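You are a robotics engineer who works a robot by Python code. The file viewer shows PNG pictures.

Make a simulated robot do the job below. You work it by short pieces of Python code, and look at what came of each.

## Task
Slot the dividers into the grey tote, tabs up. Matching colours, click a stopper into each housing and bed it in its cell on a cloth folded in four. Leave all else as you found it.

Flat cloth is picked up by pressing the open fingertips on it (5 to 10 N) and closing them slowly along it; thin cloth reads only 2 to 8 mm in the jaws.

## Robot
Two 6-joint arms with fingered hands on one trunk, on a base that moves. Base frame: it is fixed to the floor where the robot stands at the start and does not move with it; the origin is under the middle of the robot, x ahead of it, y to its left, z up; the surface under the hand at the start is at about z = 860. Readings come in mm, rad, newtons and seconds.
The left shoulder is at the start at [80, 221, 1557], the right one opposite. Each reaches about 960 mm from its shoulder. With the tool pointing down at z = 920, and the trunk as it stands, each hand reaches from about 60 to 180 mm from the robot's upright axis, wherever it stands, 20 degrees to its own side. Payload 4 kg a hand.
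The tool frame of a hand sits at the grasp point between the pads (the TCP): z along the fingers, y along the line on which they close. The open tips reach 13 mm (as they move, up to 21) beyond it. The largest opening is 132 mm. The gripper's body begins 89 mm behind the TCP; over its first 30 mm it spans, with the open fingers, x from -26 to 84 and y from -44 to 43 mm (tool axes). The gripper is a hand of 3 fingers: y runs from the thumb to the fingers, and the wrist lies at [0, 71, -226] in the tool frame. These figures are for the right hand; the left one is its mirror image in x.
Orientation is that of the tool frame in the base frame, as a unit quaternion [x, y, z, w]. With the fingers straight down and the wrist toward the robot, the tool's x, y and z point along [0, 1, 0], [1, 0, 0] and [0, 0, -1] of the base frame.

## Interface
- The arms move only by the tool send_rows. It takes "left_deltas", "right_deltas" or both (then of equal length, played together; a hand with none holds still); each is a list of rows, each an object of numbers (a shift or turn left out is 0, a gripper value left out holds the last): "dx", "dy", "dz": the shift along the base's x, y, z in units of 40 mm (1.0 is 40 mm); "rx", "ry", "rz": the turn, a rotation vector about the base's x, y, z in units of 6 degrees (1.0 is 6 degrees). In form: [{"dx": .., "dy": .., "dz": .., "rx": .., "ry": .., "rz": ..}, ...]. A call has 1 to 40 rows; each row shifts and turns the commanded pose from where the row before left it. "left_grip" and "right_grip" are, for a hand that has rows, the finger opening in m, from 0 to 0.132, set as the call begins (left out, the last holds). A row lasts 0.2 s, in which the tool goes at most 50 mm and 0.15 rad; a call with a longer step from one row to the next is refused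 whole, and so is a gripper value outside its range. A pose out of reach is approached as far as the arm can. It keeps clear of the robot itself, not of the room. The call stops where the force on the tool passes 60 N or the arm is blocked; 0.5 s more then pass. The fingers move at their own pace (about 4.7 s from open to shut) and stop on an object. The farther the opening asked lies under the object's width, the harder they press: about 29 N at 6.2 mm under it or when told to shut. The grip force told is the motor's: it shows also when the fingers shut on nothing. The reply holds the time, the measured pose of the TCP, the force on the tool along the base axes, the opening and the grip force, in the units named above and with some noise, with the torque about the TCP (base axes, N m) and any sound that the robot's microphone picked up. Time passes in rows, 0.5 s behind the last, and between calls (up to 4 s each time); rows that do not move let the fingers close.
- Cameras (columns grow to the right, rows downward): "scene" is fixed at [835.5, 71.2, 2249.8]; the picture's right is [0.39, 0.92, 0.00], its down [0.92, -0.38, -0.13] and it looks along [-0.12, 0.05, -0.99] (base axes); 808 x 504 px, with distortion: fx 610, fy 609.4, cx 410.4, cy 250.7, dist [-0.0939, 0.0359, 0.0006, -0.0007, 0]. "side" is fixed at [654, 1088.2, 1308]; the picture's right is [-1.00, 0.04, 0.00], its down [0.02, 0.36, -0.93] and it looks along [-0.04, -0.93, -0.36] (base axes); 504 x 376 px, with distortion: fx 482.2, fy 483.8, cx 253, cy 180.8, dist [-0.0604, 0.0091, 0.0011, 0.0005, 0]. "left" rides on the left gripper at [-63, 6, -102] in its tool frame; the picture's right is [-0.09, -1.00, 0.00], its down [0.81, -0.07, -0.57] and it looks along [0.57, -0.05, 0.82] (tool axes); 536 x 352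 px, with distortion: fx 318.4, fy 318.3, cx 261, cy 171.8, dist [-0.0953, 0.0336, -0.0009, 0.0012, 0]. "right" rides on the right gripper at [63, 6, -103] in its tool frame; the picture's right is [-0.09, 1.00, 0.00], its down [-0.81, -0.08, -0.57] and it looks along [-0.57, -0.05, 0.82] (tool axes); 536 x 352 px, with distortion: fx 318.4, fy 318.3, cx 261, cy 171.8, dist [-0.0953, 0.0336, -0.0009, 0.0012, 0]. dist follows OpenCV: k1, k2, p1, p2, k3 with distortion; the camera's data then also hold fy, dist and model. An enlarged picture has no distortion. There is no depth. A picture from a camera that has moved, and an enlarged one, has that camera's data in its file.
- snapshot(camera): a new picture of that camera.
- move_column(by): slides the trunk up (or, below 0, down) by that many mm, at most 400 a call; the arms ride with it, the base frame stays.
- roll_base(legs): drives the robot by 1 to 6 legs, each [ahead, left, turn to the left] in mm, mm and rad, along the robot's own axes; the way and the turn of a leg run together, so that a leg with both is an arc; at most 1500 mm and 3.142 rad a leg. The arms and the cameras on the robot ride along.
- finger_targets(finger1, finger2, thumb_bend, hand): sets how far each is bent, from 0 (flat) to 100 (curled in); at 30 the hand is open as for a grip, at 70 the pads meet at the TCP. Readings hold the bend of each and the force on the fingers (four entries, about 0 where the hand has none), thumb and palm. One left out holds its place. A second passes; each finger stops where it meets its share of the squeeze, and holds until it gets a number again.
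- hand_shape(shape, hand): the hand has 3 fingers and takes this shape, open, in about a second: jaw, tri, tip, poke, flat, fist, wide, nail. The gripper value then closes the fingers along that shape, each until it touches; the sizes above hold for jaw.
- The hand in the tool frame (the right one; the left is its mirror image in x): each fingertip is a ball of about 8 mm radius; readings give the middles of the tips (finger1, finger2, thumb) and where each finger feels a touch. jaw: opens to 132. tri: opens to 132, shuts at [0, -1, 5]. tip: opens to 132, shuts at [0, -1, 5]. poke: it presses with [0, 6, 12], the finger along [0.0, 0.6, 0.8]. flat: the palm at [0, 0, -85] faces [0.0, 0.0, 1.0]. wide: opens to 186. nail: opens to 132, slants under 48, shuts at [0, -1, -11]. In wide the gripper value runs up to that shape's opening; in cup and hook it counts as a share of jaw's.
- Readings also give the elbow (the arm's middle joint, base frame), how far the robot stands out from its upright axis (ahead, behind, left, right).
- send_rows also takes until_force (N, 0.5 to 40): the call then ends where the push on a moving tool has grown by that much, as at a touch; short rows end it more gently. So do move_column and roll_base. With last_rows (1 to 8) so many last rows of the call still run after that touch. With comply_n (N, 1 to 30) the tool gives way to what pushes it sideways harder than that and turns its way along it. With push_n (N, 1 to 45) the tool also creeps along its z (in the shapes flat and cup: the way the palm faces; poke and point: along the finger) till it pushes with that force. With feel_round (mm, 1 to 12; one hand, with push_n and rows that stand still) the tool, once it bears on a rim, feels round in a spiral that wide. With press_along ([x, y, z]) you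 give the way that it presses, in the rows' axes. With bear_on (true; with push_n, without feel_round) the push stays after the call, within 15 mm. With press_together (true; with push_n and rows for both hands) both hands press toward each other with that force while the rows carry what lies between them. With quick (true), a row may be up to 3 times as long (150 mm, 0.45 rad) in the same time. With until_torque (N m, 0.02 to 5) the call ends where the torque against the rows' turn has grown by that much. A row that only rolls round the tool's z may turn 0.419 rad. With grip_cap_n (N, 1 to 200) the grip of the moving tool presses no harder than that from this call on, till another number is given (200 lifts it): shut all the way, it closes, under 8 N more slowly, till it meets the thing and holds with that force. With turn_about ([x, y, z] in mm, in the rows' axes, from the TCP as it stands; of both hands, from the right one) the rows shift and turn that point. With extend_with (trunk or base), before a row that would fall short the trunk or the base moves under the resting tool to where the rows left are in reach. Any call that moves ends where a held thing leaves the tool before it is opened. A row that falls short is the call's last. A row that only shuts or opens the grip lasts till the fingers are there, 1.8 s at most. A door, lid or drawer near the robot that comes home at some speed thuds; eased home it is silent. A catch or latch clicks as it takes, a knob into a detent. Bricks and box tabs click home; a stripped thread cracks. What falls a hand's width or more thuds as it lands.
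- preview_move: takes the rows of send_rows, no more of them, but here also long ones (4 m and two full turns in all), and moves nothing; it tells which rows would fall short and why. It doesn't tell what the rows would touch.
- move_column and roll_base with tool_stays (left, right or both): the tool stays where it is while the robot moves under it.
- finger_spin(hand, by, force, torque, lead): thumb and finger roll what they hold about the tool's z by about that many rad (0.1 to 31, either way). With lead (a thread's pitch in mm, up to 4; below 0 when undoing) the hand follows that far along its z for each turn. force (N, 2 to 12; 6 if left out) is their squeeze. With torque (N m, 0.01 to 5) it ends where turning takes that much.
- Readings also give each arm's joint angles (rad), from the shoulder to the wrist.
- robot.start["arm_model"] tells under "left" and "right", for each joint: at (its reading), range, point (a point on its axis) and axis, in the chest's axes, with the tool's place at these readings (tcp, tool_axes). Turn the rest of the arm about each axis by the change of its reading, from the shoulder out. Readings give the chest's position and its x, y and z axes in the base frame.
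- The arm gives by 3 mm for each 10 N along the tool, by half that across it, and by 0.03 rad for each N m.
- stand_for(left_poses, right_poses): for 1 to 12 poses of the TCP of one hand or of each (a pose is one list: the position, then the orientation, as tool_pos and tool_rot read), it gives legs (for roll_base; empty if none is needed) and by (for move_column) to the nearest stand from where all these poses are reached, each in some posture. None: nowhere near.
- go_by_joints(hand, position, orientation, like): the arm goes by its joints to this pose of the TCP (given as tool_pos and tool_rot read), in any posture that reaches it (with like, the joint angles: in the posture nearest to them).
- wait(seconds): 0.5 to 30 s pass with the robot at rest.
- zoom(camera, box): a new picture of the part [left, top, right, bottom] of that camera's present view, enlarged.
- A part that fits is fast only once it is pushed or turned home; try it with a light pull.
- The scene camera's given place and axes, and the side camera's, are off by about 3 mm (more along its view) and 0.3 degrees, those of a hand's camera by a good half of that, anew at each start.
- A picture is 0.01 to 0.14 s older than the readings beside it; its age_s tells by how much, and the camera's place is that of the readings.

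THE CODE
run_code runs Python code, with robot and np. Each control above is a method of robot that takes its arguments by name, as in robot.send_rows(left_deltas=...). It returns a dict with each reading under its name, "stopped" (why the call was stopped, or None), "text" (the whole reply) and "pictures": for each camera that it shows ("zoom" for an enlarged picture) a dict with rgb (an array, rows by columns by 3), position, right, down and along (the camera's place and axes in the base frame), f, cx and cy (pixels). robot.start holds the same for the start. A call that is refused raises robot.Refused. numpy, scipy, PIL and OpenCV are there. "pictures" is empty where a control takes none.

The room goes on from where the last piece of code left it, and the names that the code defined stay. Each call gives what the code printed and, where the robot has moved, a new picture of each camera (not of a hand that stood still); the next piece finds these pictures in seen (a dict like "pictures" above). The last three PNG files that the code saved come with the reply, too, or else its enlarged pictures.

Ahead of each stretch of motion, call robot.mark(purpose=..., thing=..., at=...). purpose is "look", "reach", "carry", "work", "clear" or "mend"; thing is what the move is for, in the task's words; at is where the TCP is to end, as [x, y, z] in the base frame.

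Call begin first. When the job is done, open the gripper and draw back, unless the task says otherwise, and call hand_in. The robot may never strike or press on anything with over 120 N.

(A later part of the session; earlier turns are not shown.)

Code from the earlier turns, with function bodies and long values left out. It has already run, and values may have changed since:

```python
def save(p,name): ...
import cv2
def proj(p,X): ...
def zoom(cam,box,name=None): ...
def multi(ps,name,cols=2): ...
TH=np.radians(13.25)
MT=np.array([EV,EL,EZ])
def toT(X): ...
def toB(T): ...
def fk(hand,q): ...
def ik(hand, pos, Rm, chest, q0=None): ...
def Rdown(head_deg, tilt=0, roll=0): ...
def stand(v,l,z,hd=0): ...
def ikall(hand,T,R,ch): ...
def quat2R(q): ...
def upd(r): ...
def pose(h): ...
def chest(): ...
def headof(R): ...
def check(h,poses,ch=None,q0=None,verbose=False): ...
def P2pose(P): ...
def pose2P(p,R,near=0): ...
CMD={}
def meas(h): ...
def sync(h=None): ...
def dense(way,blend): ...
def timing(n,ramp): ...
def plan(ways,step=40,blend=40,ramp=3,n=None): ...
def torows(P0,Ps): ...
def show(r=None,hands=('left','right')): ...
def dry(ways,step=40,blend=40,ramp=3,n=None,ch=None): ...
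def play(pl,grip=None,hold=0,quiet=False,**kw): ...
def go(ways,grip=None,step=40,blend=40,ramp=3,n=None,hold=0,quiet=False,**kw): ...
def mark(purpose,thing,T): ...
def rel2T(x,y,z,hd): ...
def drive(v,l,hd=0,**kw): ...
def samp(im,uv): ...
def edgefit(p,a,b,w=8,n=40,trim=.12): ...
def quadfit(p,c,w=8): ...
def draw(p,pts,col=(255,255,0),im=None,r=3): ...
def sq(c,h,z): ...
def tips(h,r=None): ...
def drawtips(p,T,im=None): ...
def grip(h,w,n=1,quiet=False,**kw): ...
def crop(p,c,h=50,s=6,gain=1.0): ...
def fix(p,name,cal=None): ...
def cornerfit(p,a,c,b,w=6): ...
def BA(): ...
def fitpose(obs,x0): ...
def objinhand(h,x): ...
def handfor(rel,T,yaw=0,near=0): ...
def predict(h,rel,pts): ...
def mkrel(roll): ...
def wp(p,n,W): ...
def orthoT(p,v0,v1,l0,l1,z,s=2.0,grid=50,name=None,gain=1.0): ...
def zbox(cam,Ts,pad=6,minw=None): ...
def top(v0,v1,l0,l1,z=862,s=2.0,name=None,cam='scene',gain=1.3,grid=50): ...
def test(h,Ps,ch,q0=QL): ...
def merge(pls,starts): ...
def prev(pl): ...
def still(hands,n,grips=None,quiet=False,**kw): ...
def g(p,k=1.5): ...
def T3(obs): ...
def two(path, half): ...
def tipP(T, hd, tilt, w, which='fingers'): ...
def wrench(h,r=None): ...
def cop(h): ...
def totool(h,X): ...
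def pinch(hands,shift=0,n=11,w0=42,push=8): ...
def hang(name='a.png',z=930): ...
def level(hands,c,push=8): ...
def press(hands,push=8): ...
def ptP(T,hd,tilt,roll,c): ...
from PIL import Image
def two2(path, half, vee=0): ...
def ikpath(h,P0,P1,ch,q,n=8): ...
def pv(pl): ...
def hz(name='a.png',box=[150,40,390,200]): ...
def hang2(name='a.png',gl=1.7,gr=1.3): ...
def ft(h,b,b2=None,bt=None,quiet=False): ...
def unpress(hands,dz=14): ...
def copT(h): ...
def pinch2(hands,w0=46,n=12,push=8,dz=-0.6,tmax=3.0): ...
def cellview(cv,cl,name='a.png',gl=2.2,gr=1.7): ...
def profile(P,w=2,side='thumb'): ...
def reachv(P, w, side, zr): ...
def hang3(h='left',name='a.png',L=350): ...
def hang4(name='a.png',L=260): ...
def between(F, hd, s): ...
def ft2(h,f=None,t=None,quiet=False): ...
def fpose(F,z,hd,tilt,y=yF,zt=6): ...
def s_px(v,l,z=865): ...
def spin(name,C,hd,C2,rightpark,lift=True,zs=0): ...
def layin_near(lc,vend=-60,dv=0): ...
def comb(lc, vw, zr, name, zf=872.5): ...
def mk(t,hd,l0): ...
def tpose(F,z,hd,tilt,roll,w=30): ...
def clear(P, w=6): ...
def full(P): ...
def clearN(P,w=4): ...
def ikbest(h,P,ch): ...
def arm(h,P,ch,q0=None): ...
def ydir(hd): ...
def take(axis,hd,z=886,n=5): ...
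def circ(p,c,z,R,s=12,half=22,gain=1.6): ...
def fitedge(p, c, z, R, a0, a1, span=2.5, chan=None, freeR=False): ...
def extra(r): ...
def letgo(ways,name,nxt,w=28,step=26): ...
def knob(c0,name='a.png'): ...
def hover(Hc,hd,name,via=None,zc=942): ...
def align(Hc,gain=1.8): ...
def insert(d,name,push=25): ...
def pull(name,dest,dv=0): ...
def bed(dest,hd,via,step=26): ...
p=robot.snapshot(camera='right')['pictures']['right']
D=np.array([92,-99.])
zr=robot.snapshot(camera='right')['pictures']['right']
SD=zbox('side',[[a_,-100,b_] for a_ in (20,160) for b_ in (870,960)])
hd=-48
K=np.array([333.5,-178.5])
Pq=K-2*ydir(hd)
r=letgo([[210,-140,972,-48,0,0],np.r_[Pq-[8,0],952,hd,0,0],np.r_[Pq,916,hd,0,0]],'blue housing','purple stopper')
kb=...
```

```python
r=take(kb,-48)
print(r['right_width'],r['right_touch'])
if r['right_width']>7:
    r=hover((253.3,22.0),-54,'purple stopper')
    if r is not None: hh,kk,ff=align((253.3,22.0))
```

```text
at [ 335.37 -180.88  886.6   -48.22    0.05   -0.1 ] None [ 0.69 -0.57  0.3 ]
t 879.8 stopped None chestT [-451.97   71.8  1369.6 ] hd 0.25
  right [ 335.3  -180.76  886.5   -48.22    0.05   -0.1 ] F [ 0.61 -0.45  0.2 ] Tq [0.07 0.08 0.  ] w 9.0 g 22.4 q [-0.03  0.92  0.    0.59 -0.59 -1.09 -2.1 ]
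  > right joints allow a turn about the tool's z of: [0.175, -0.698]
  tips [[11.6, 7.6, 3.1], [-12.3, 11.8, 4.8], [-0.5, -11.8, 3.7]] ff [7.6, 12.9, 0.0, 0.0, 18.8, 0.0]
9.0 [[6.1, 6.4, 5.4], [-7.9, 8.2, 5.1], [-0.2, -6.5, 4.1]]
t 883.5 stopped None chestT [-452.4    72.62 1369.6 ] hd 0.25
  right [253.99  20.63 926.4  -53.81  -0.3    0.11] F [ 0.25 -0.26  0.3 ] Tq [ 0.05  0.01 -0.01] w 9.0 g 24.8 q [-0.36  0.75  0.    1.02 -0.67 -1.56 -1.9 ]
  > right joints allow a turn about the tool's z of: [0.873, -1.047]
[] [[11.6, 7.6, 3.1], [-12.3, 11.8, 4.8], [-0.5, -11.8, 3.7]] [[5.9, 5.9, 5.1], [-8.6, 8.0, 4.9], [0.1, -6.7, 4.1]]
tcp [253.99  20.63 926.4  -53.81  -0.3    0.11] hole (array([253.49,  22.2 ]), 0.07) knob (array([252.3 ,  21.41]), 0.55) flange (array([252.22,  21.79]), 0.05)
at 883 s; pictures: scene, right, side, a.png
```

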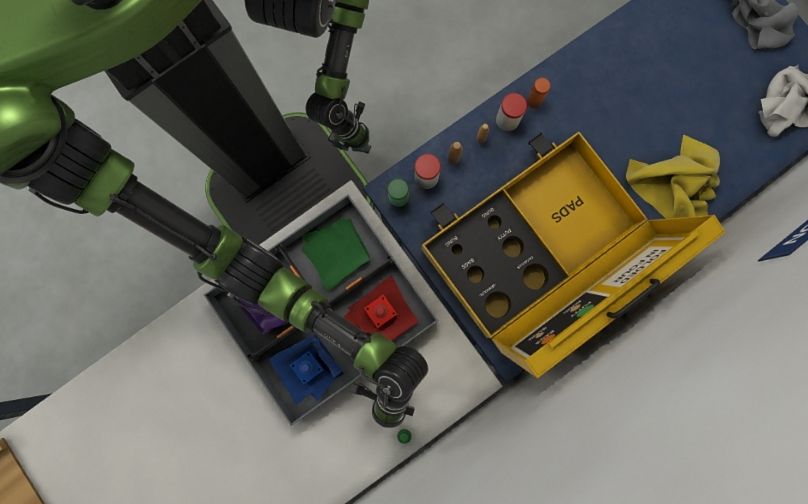

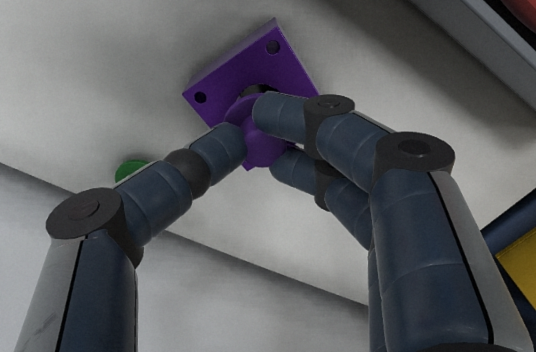

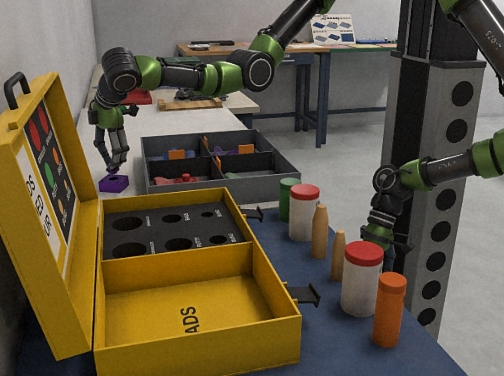

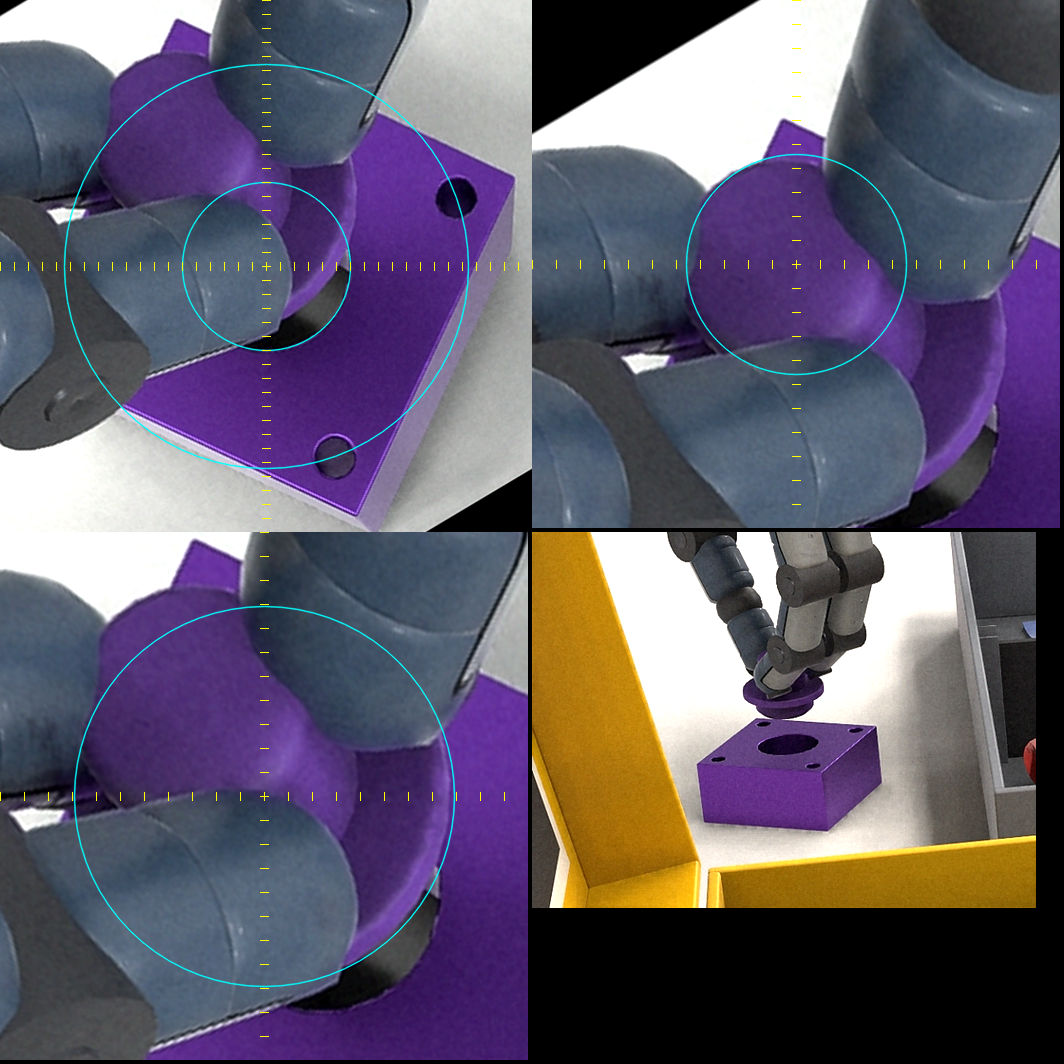

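```python
M=meas('right'); zr=fix(zoom('right',[150,10,380,190]),'right'); cam=toT(zr['position']); a=np.degrees(np.arctan2(cam[1]-22,cam[0]-253.3))
for dz in (0.5,1.5,2.5):
    k=fitedge(zr,(252.5,21.8),M[2]-dz,9.2,a-170,a-140,span=1.5); k2=fitedge(zr,(252.5,21.8),M[2]-dz,9.2,a-200,a-100,span=1.5); f=fitedge(zr,(252.5,21.8),M[2]-15-dz,15.8,a-5,a+58,span=1.5); print(dz,k,k2,f)
SD=zbox('side',[[253+a_,22,b_] for a_ in (-20,20) for b_ in (880,915)])
im=cv2.resize(g(SD,1.8),None,fx=2,fy=2,interpolation=cv2.INTER_CUBIC)
t=np.linspace(0,2*np.pi,60)
for z,R,c in ((886.5,12,(0,255,0)),(M[2]-26,11.3,(255,255,0)),(M[2]-14.5,15.8,(0,255,255))):
    uv=proj(SD,toB(np.c_[253.5+R*np.cos(t),22.2+R*np.sin(t),np.full(60,z)]))*2+0.5
    for u in uv: cv2.circle(im,(int(u[0]),int(u[1])),1,c,-1)
Image.fromarray(im[200:600,250:750]).resize((1000,800)).save('a.png')
```

```text
0.5 (array([253.66,  20.65]), 0.12) (array([252.7 ,  20.94]), 0.33) (array([252.19,  21.8 ]), 0.05)
1.5 (array([254.62,  20.87]), 0.14) (array([253.15,  21.45]), 0.34) (array([252.61,  21.87]), 0.07)
2.5 (array([255.43,  21.14]), 0.13) (array([253.4 ,  22.05]), 0.34) (array([252.99,  22.04]), 0.06)
at 883 s; pictures: a.png
```

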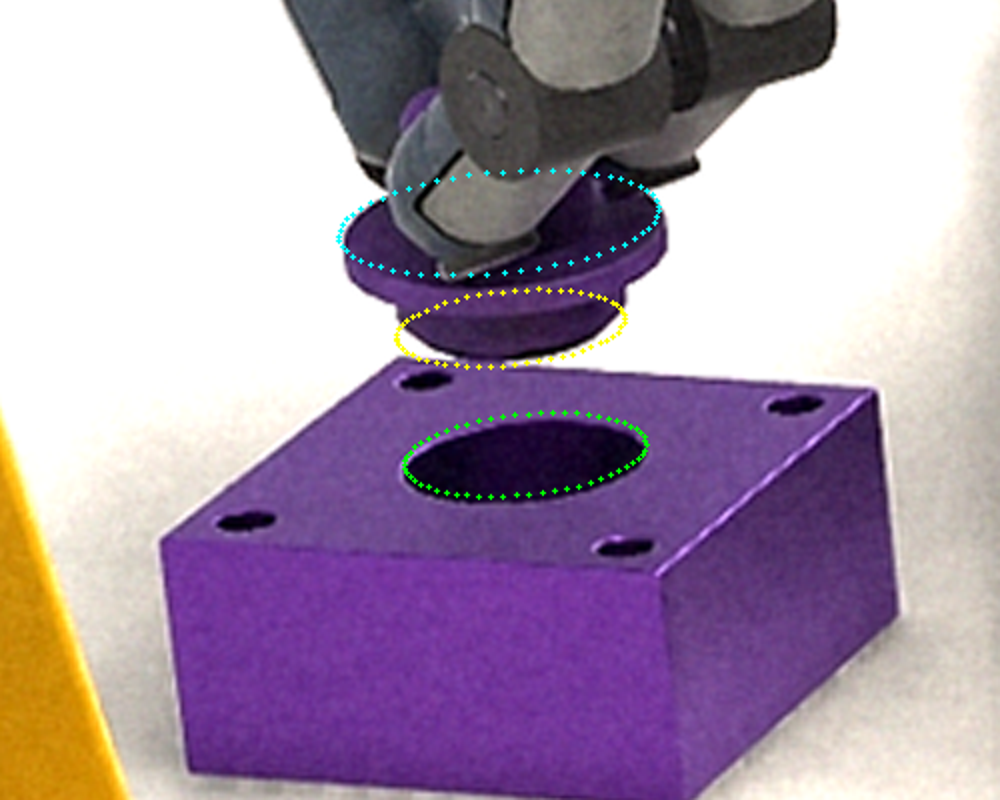

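```python
r=insert(np.array([0.5,0.3]),'purple stopper')
if any('snap' in l for l in extra(r)):
    r=pull('purple housing',(-82,-78))
SD=zbox('side',[[253+a_,22,b_] for a_ in (-45,45) for b_ in (865,950)]); Image.fromarray(cv2.resize(g(SD,1.7),None,fx=2,fy=2,interpolation=cv2.INTER_CUBIC)).save('a.png')
```

```text
in [254.33  20.76 905.4  -53.81  -0.3    0.11] None [-0.04 -0.61  2.6 ] []
t 886.9 stopped None chestT [-456.69   72.3  1369.8 ] hd 0.24
  right [254.45  20.42 902.7  -54.32  -0.22  -0.35] F [-5.1  -4.65 23.5 ] Tq [0.21 0.08 0.04] w 9.8 g 25.2 q [-0.36  0.76  0.    0.94 -0.67 -1.5  -1.84]
  > right joints allow a turn about the tool's z of: [0.698, -1.047]
  > heard: snap
['heard: snap']
lifted [254.32  21.17 934.7  -54.32  -0.26   0.01] None [] [0.52, -0.54, -1.47] 9.0
at 889 s; pictures: scene, right, side, a.png
```

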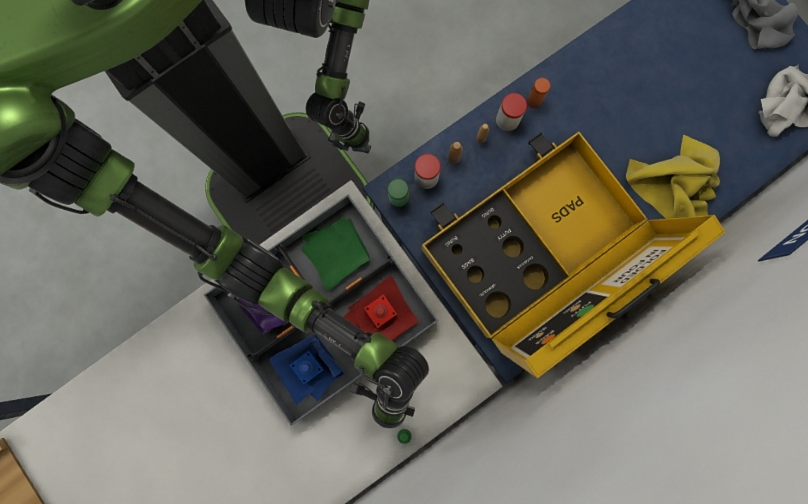

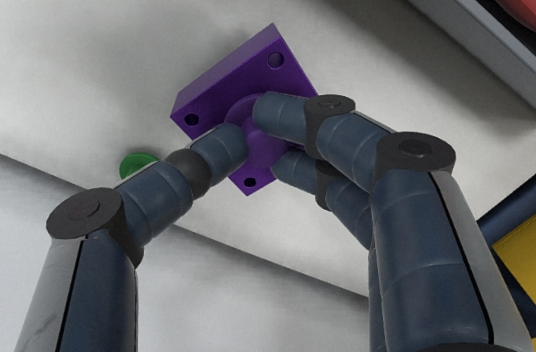

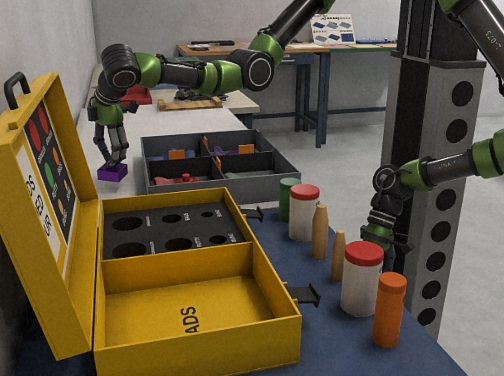

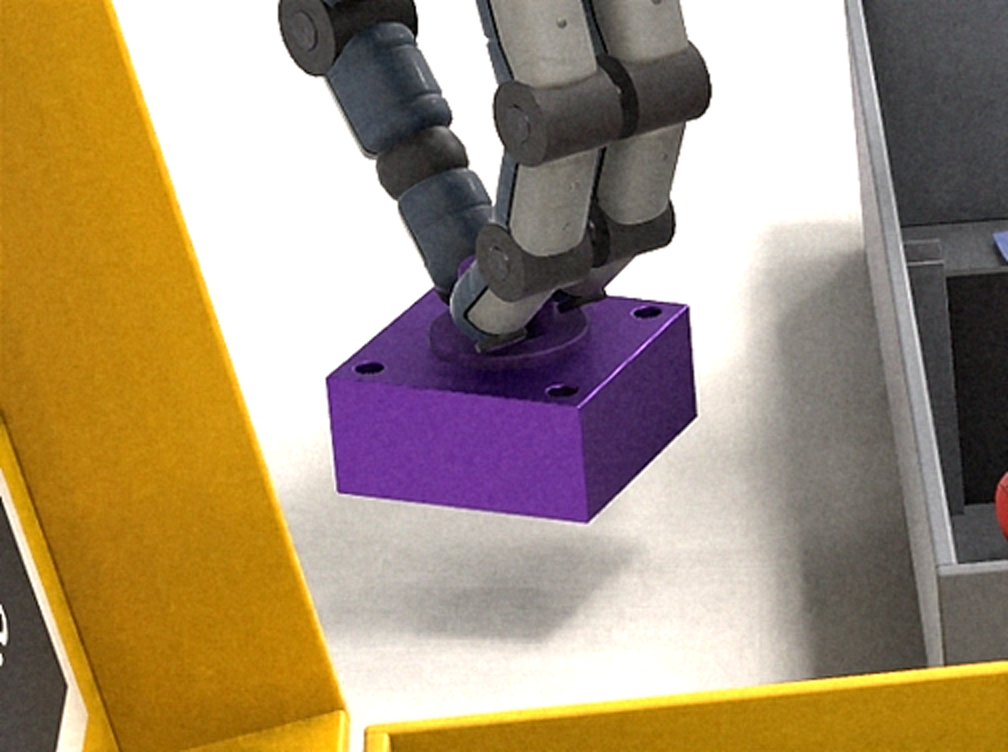

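```python
print(r['right_fingertips'],r['right_touch'],r['right_finger forces'],r['right_grip_force'])
zr=fix(zoom('right',[160,10,360,210]),'right')
Image.fromarray(cv2.resize(g(zr,2.2),None,fx=2,fy=2,interpolation=cv2.INTER_CUBIC)).save('a.png')
M=meas('right')
multi([circ(zr,M[:2]+2*ydir(M[3]),M[2]-16.5,[15.8,28.9],s=9,half=42,gain=2.2)],'b.png',cols=1)
```

```text
[[12.1, 9.0, 4.0], [-12.1, 12.5, 6.1], [-0.2, -11.2, 2.4]] [[6.7, 6.4, 5.1], [-7.9, 9.0, 5.0], [0.3, -6.0, 3.9]] [11.1, 16.1, 0.0, 0.0, 22.6, 0.0] 25.2
at 889 s; pictures: a.png, b.png
```

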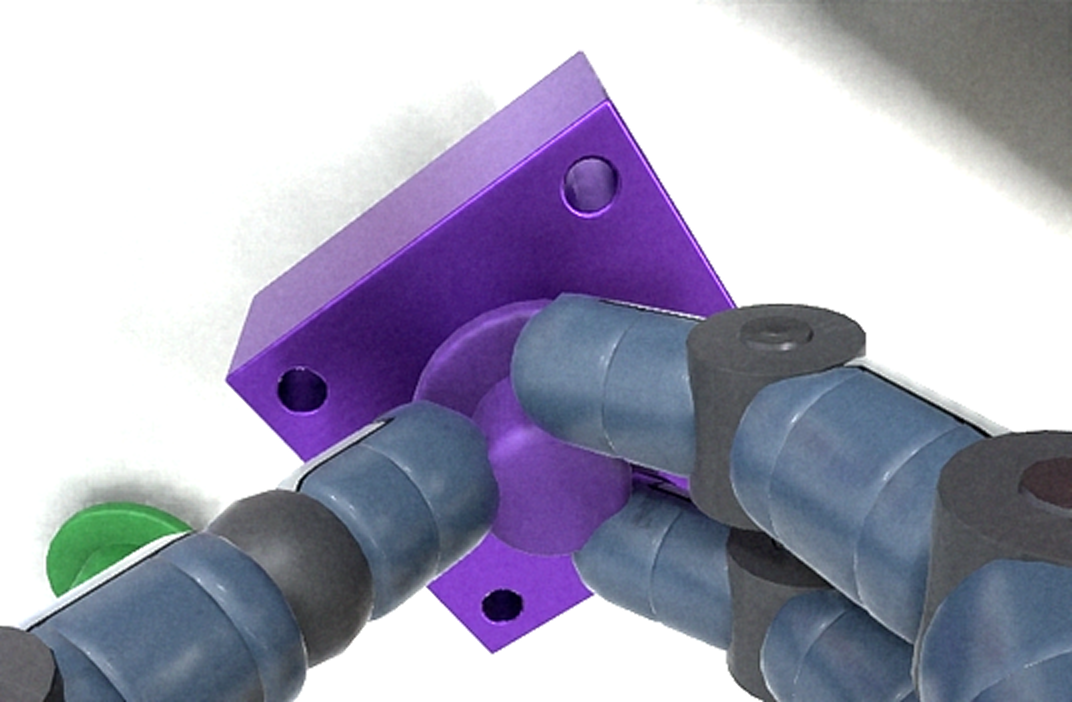

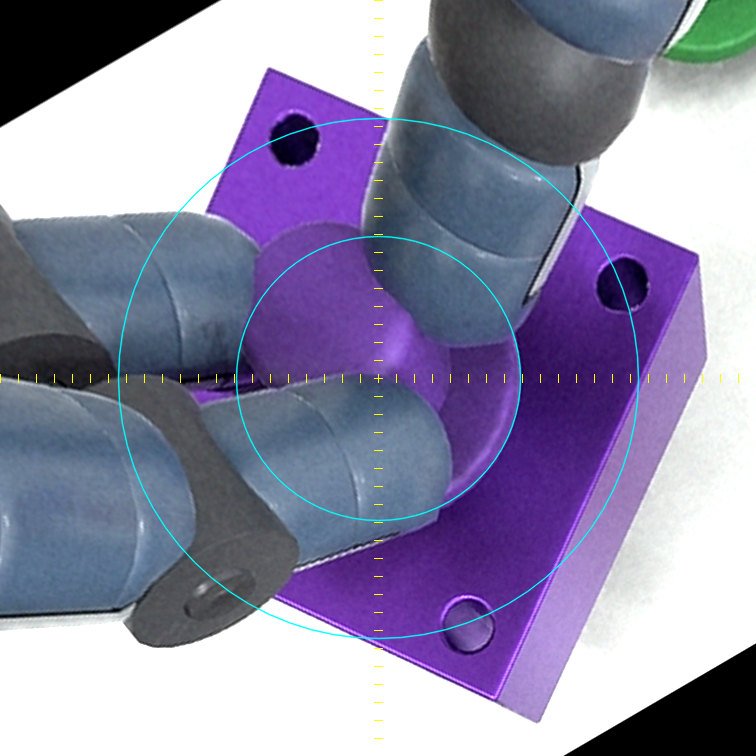

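```python
mark('mend','purple housing',[254.3,21,903])
sync('right'); C0=CMD['right'].copy()
pl=plan({'right':[np.r_[C0[:2],908.5,C0[3:]]]},n=5)
r=play(pl,quiet=True); print(meas('right'),np.array(r['right_contact_force'])@MT.T)
r=play({'right':np.array([np.r_[C0[:2],z,C0[3:]] for z in (906.5,905,904.3)])},quiet=True); print(meas('right'),np.array(r['right_contact_force'])@MT.T,r['right_touch'])
r=play({'right':np.array([np.r_[C0[:2],z,C0[3:]] for z in (904.3,904.3,903.2,902.3)])},grip={'right':20},quiet=True); print(meas('right'),np.array(r['right_contact_force'])@MT.T,r['right_width'],extra(r))
zr=fix(zoom('right',[160,10,360,210]),'right'); M=meas('right'); ax=M[:2]+2*ydir(M[3])
cam=toT(zr['position']); a=np.degrees(np.arctan2(cam[1]-ax[1],cam[0]-ax[0]))
k=fitedge(zr,ax,903,9.2,a-250,a-110,span=2.0); print(ax,k)
multi([circ(zr,k[0],903,9.2,gain=2.2),circ(zr,k[0],886.5,[15.8,28.9],s=7,half=38,gain=2.2)],'b.png')
```

```text
[254.55  20.81 908.7  -54.32  -0.26   0.01] [ 0.36  0.22 -1.7 ]
[254.32  21.17 906.2  -54.32  -0.26   0.01] [ 0.76 -0.69  0.9 ] [[6.8, 6.2, 4.9], [-8.3, 8.0, 5.3], [0.0, -5.8, 3.3]]
[254.59  21.01 903.6  -54.32  -0.31  -0.14] [0.09 0.39 2.4 ] 20.7 []
[253.43  22.63] (array([252.89,  23.33]), 0.08)
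at 893 s; pictures: scene, right, side, b.png
```

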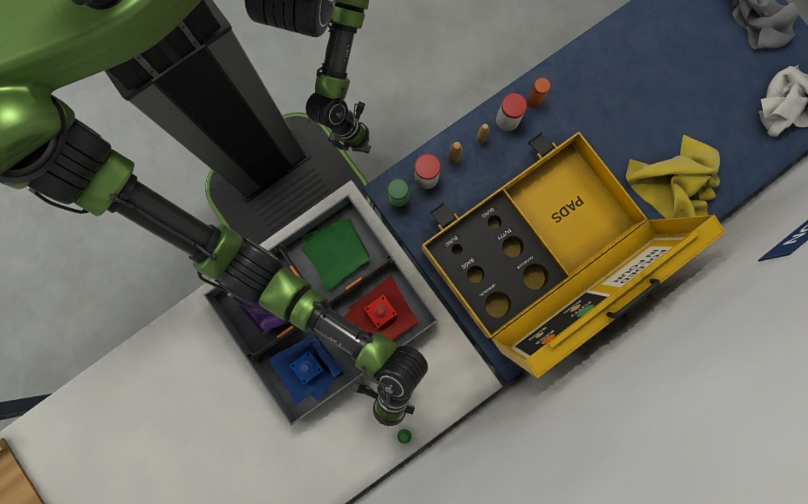

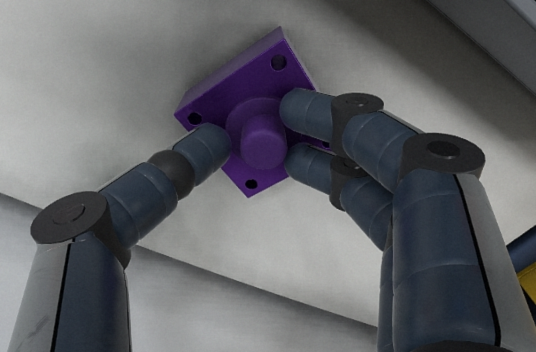

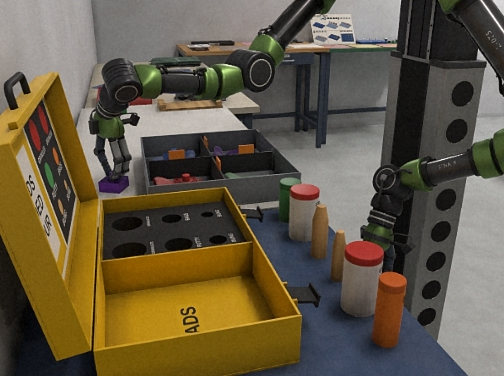

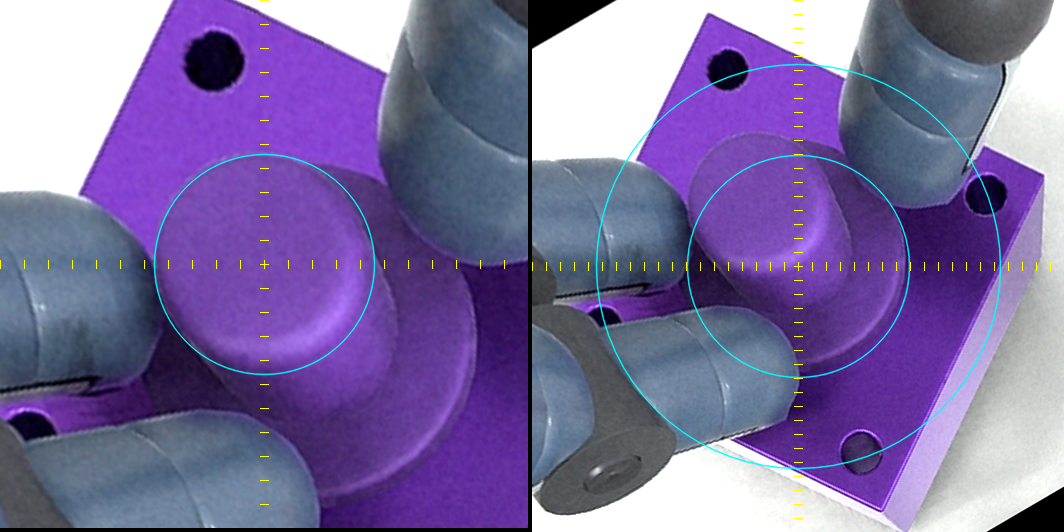

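```python
C0=CMD['right'].copy()
r=play({'right':np.array([C0+[-0.3,0.4,d,0,0,0] for d in (0,-0.2,-0.4,-0.4,-0.4)])},grip={'right':0},grip_cap_n=18,quiet=True)
print(meas('right'),np.array(r['right_contact_force'])@MT.T,r['right_width'],r['right_grip_force'],r['right_fingertips'],r['right_touch'],r['right_finger forces'])
if r['right_width']>7.5 and r['right_width']<14:
    mark('carry','purple housing',[-82,-78,909])
    pl=plan({'right':[CMD['right']+[0,0,35,0,0,0]]},n=6)
    r=play(pl,hold=2,quiet=True); print('lifted',meas('right'),r['stopped'],extra(r),r['right_mean force'],r['right_width'],r['right_grip_force'],r['right_fingertips'],r['right_touch'])
zr=fix(zoom('right',[160,10,360,210]),'right')
SD=zbox('side',[[253+a_,22,b_] for a_ in (-45,45) for b_ in (865,950)])
multi([g(zr,2.2),g(SD,1.7)],'a.png')
```

```text
[254.2   21.51 903.2  -54.32  -0.46  -0.09] [ 0.29 -1.82  2.7 ] 11.7 17.6 [[11.6, 8.0, 2.8], [-11.7, 12.9, 4.7], [0.4, -11.6, 3.4]] [[5.7, 5.5, 3.0], [-8.1, 10.1, 7.8], [-0.5, -6.5, 4.6]] [4.2, 11.9, 0.0, 0.0, 15.3, 0.1]
lifted [254.23  21.2  937.3  -54.32  -0.26   0.01] None [] [-0.26, -0.25, -2.01] 11.7 17.7 [[11.6, 8.0, 2.8], [-11.7, 12.9, 4.7], [0.4, -11.6, 3.4]] [[5.5, 5.1, 2.7], [-8.9, 9.3, 5.3], [-0.1, -6.0, 3.8]]
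at 896 s; pictures: scene, right, side, a.png
```

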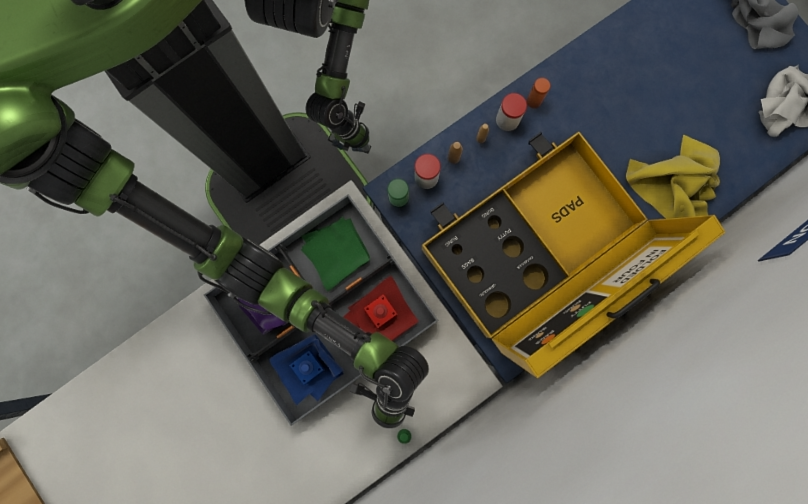

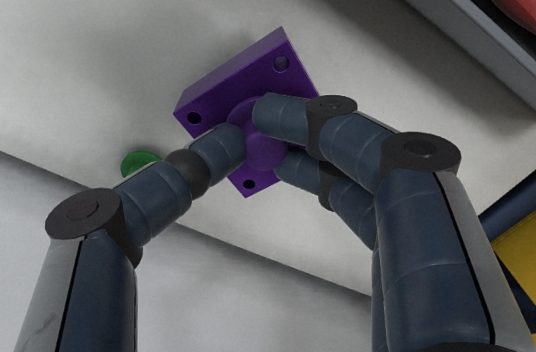

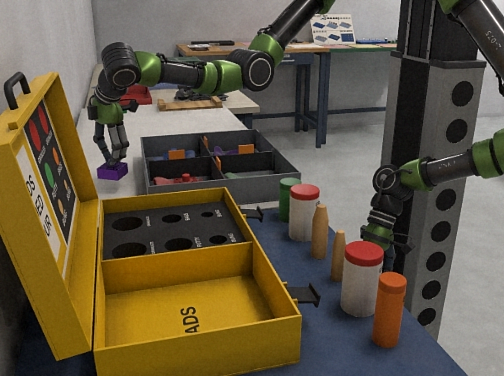

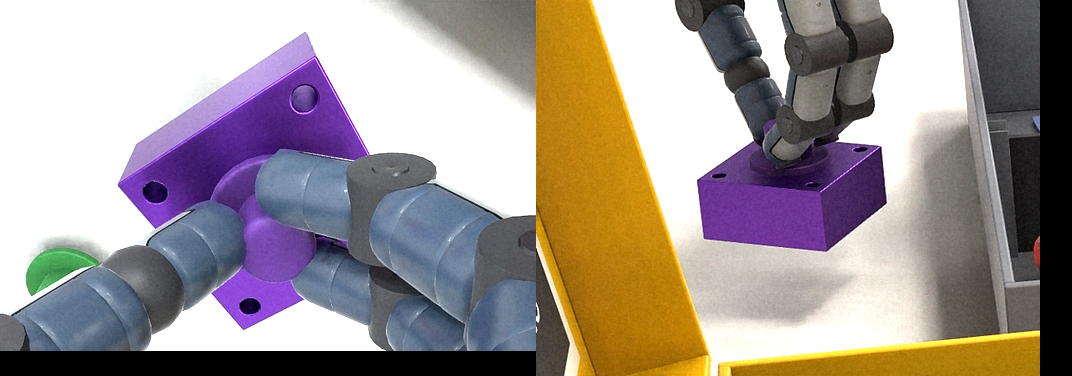

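```python
top(-170,330,-195,195,872,2.0,'a.png',gain=1.5)
M=meas('right'); print(M)
SD=zbox('side',[[M[0]+a_,M[1],b_] for a_ in (-50,50) for b_ in (870,970)])
multi([g(SD,1.6)],'b.png')
dest=(-80,-79); hd=-30
P=np.r_[np.array(dest)-2.4*ydir(hd),913.5,hd,0,0]
via=[np.r_[250,20,975,-54,0,0],np.r_[200,8,995,-50,0,0],np.r_[60,-35,997,-36,0,0],np.r_[-55,-72,992,-30,0,0],np.r_[P[:2],955,hd,0,0]]
pl=plan({'right':via+[P]},step=26,blend=28)
print(np.round(pl['right'][:,:4]).tolist()); print(pv(pl))
```

```text
[254.23  21.2  937.3  -54.32  -0.26   0.01]
[[253.0, 21.0, 943.0, -54.0], [252.0, 21.0, 955.0, -54.0], [247.0, 19.0, 972.0, -54.0], [229.0, 15.0, 984.0, -52.0], [206.0, 9.0, 992.0, -50.0], [183.0, 3.0, 995.0, -48.0], [159.0, -5.0, 996.0, -46.0], [135.0, -12.0, 996.0, -44.0], [111.0, -19.0, 996.0, -41.0], [88.0, -26.0, 997.0, -39.0], [64.0, -34.0, 997.0, -37.0], [40.0, -41.0, 996.0, -35.0], [17.0, -49.0, 995.0, -34.0], [-7.0, -56.0, 994.0, -33.0], [-30.0, -64.0, 993.0, -31.0], [-52.0, -71.0, 989.0, -30.0], [-67.0, -76.0, 972.0, -30.0], [-77.0, -80.0, 950.0, -30.0], [-78.0, -80.0, 932.0, -30.0], [-78.0, -80.0, 920.0, -30.0], [-78.0, -80.0, 913.0, -30.0]]
(True, 'every row is in reach\nright fingertips at the last pose, as now bent (base frame): [[641.0, -200.0, 911.0], [643.0, -176.0, 909.0], [664.0, -194.0, 911.0]]')
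at 896 s; pictures: scene, side, a.png, b.png
```

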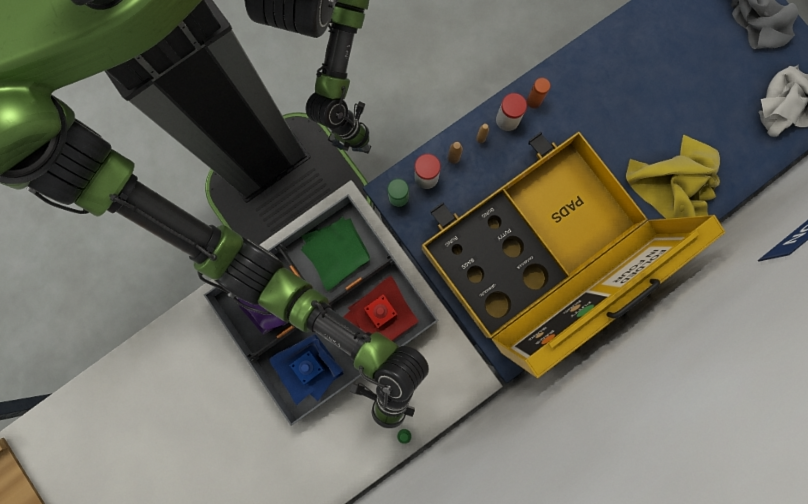

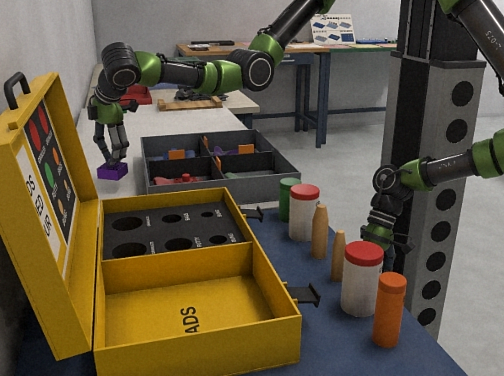

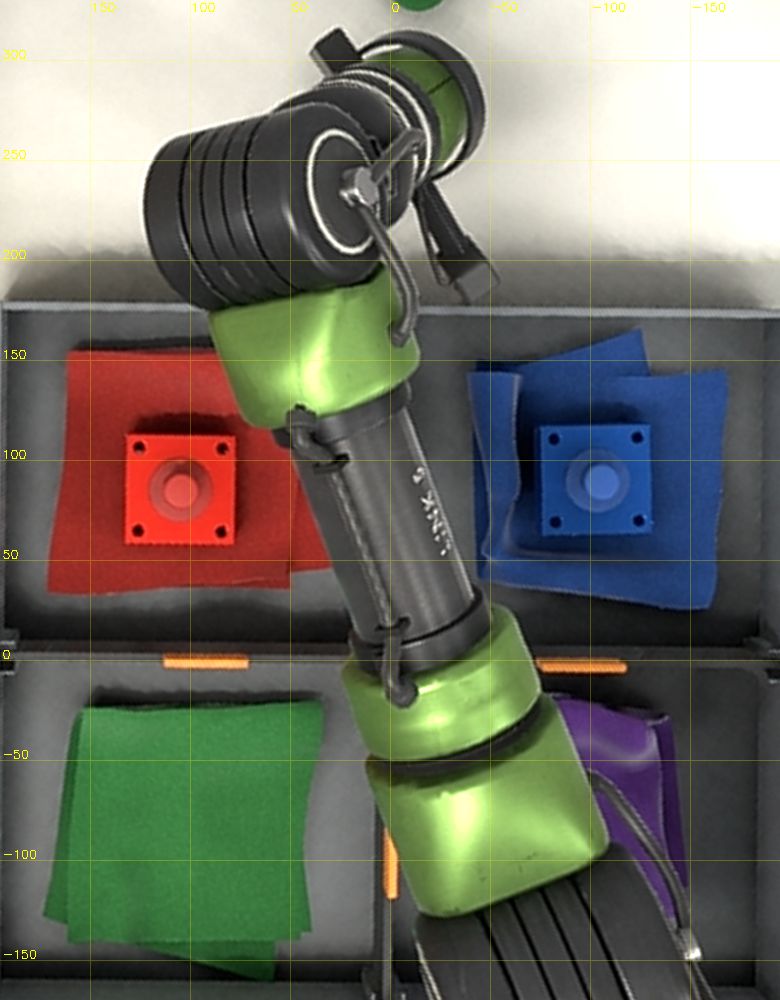

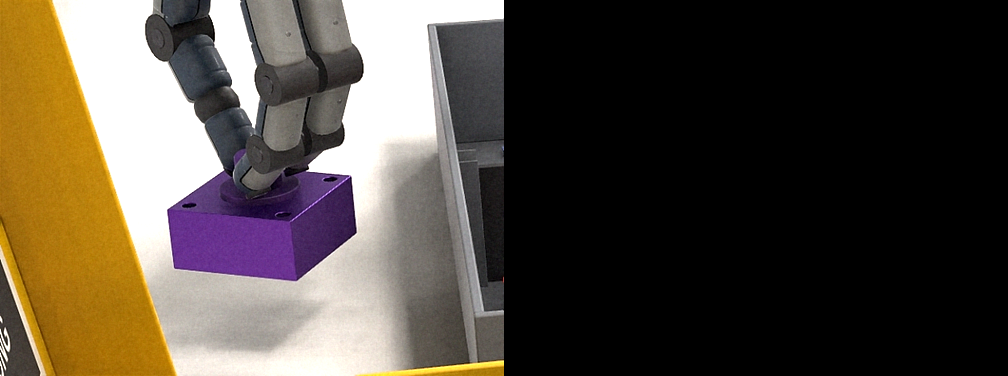

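```python
dest=(-82,-77); hd=-30
P=np.r_[np.array(dest)-2.4*ydir(hd),913.5,hd,0,0]
via=[np.r_[250,20,975,-54,0,0],np.r_[200,8,995,-50,0,0],np.r_[60,-35,997,-36,0,0],np.r_[-57,-70,992,-30,0,0],np.r_[P[:2],955,hd,0,0]]
mark('carry','purple housing with its stopper',np.r_[P[:2],909])
r=bed(dest,hd,via,step=24)
if r: 
    print(r['right_width'],r['right_touch'])
    cellview(-82,-78,'a.png')
```

```text
[[253.0, 21.0, 943.0], [252.0, 21.0, 954.0], [248.0, 20.0, 970.0], [231.0, 16.0, 982.0], [210.0, 10.0, 991.0], [188.0, 4.0, 995.0], [165.0, -3.0, 995.0], [143.0, -10.0, 996.0], [120.0, -16.0, 996.0], [98.0, -23.0, 996.0], [75.0, -30.0, 997.0], [53.0, -37.0, 997.0], [30.0, -44.0, 996.0], [8.0, -51.0, 995.0], [-15.0, -57.0, 994.0], [-38.0, -64.0, 993.0], [-57.0, -70.0, 987.0], [-71.0, -75.0, 970.0], [-79.0, -78.0, 949.0], [-80.0, -78.0, 931.0], [-80.0, -78.0, 919.0], [-80.0, -78.0, 914.0]]
right rows 22 ik err 0.0 margin 0.13 [-0.42 -0.25  0.    2.36 -0.55 -1.64 -2.36]
every row is in reach
[-80.49 -78.75 913.7  -30.08  -0.02  -0.16] None []
t 903.2 stopped None chestT [-454.28   72.04 1369.6 ] hd 0.25
  right [-80.15 -78.62 909.8  -30.08  -0.05  -0.32] F [1.31 0.31 2.6 ] Tq [-0.05  0.03 -0.05] w 10.1 g 18.2 q [-0.42 -0.27  0.    2.36 -0.55 -1.62 -2.35]
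  > right joints allow a turn about the tool's z of: [0.524, -0.524]
[] [0.65, 0.72, 0.99]
10.1 [[6.5, 5.1, 2.8], [-8.1, 8.9, 6.1], [-1.1, -5.7, 4.5]]
at 903 s; pictures: scene, right, side, a.png
```

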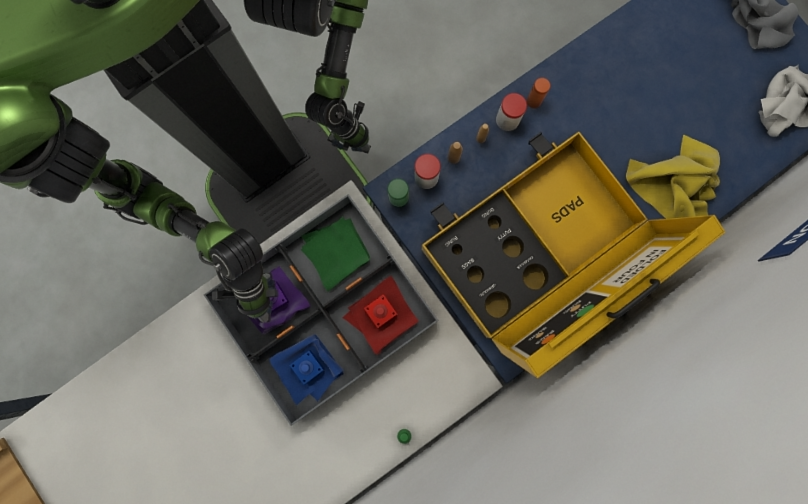

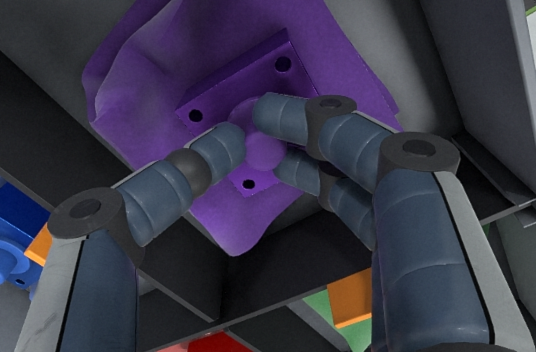

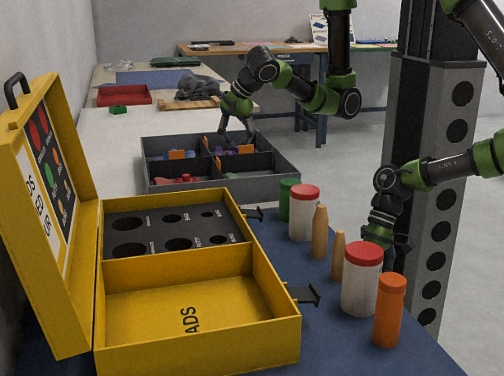

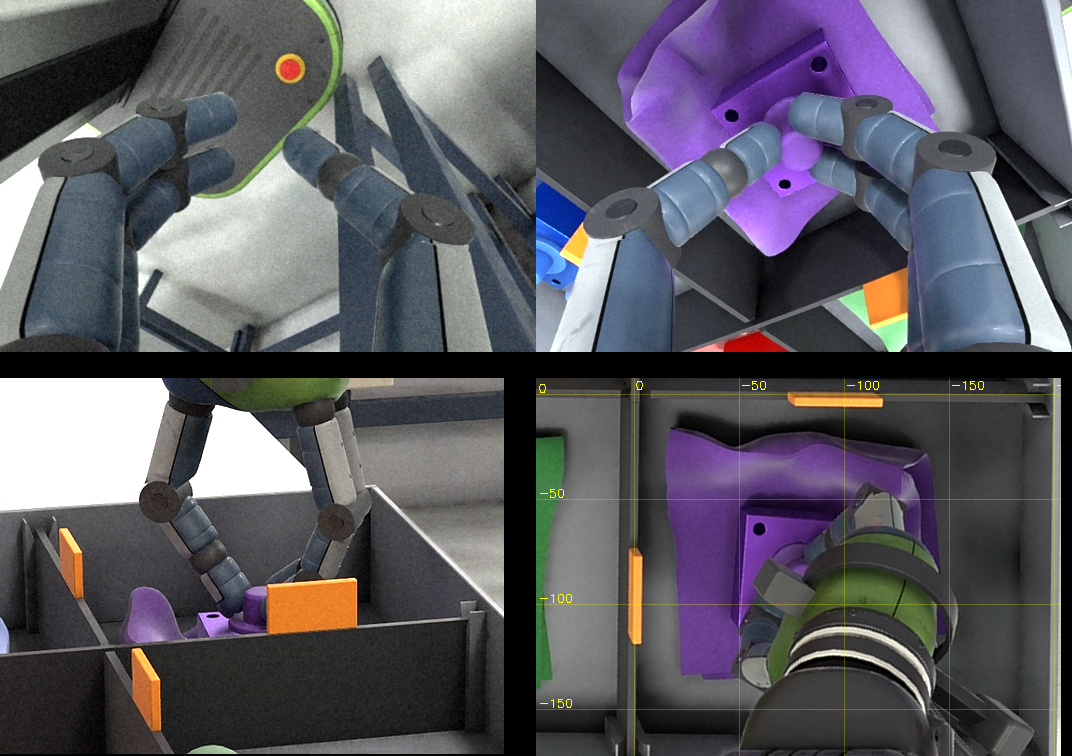

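```python
cp,chh=chest(); print(toT(cp),np.degrees(chh-TH))
c0=np.array([340.5,-14]); hd=-48
def chat(v,l,z): 
    return (toB([v,l,z]),chh)
import itertools
for zc,z in ((1370,986),(1300,916),(1300,886),(1300,950),(1310,886),(1320,886)):
    try:
        q,err,mg,pts=arm('right',np.r_[c0-2*ydir(hd),z,hd,0,0],chat(-454,72,zc))
        print(zc,z,np.round(q,2),round(err,1),round(mg,2),np.round(pts).tolist())
    except Exception as e: print(zc,z,e)
```

```text
[-454.28   72.04 1369.6 ] 0.2470703843687486
1370 986 [-0.27  1.13  0.    0.45 -0.64 -1.29 -1.94] 0.0 0.42 [[-378.0, -150.0, 1474.0], [-378.0, -150.0, 1370.0], [-280.0, -123.0, 1322.0], [-35.0, -55.0, 1245.0], [71.0, -25.0, 1209.0], [295.0, 37.0, 1212.0], [325.0, 4.0, 1158.0]]
1300 916 [-0.27  1.13  0.    0.45 -0.64 -1.29 -1.94] 0.0 0.42 [[-378.0, -150.0, 1404.0], [-378.0, -150.0, 1300.0], [-280.0, -123.0, 1252.0], [-35.0, -55.0, 1175.0], [71.0, -25.0, 1139.0], [295.0, 37.0, 1142.0], [325.0, 4.0, 1088.0]]
1300 886 [-0.27  1.2   0.    0.21 -0.68 -1.15 -1.83] 1.4 0.18 [[-378.0, -150.0, 1404.0], [-378.0, -150.0, 1300.0], [-277.0, -122.0, 1260.0], [-28.0, -53.0, 1202.0], [71.0, -25.0, 1147.0], [292.0, 36.0, 1112.0], [323.0, 3.0, 1058.0]]
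1300 950 [-0.27  1.12  0.    0.58 -0.63 -1.38 -2.01] 0.0 0.54 [[-378.0, -150.0, 1404.0], [-378.0, -150.0, 1300.0], [-280.0, -123.0, 1251.0], [-37.0, -55.0, 1171.0], [72.0, -25.0, 1147.0], [295.0, 37.0, 1176.0], [325.0, 4.0, 1122.0]]
1310 886 [-0.27  1.19  0.    0.21 -0.68 -1.14 -1.82] 3.2 0.18 [[-378.0, -150.0, 1414.0], [-378.0, -150.0, 1310.0], [-277.0, -122.0, 1268.0], [-29.0, -53.0, 1207.0], [69.0, -26.0, 1151.0], [290.0, 35.0, 1112.0], [321.0, 2.0, 1058.0]]
1320 886 [-0.27  1.17  0.    0.21 -0.69 -1.12 -1.81] 5.2 0.18 [[-378.0, -150.0, 1424.0], [-378.0, -150.0, 1320.0], [-278.0, -122.0, 1277.0], [-30.0, -54.0, 1211.0], [67.0, -27.0, 1154.0], [287.0, 34.0, 1112.0], [318.0, 2.0, 1059.0]]
at 903 s; pictures: none, as the robot has not moved
```

```python
c0=np.array([340.5,-14]); hd=-48
H=np.r_[c0-2*ydir(hd),1001,hd,0,0]
r=letgo([np.r_[-40,-72,990,-32,0,0],np.r_[200,-35,1001,-44,0,0],H],'purple housing with its stopper','green stopper',step=34)
top(-170,385,-195,195,872,1.8,'a.png',gain=1.5)
```

```text
open 28.5 None [-79.6  -78.44 911.8  -30.08  -0.02  -0.16]
t 910.1 stopped None chestT [-451.91   72.51 1369.6 ] hd 0.25
  right [ 342.62  -14.82 1001.4   -47.71   -0.05    0.1 ] F [-0.73 -0.03  0.7 ] Tq [ 0.02 -0.15 -0.03] w 28.5 g 0.1 q [-0.27  1.08  0.    0.61 -0.62 -1.38 -2.01]
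  > right joints allow a turn about the tool's z of: [0.175, -0.873]
[]
at 910 s; pictures: scene, right, side, a.png
```

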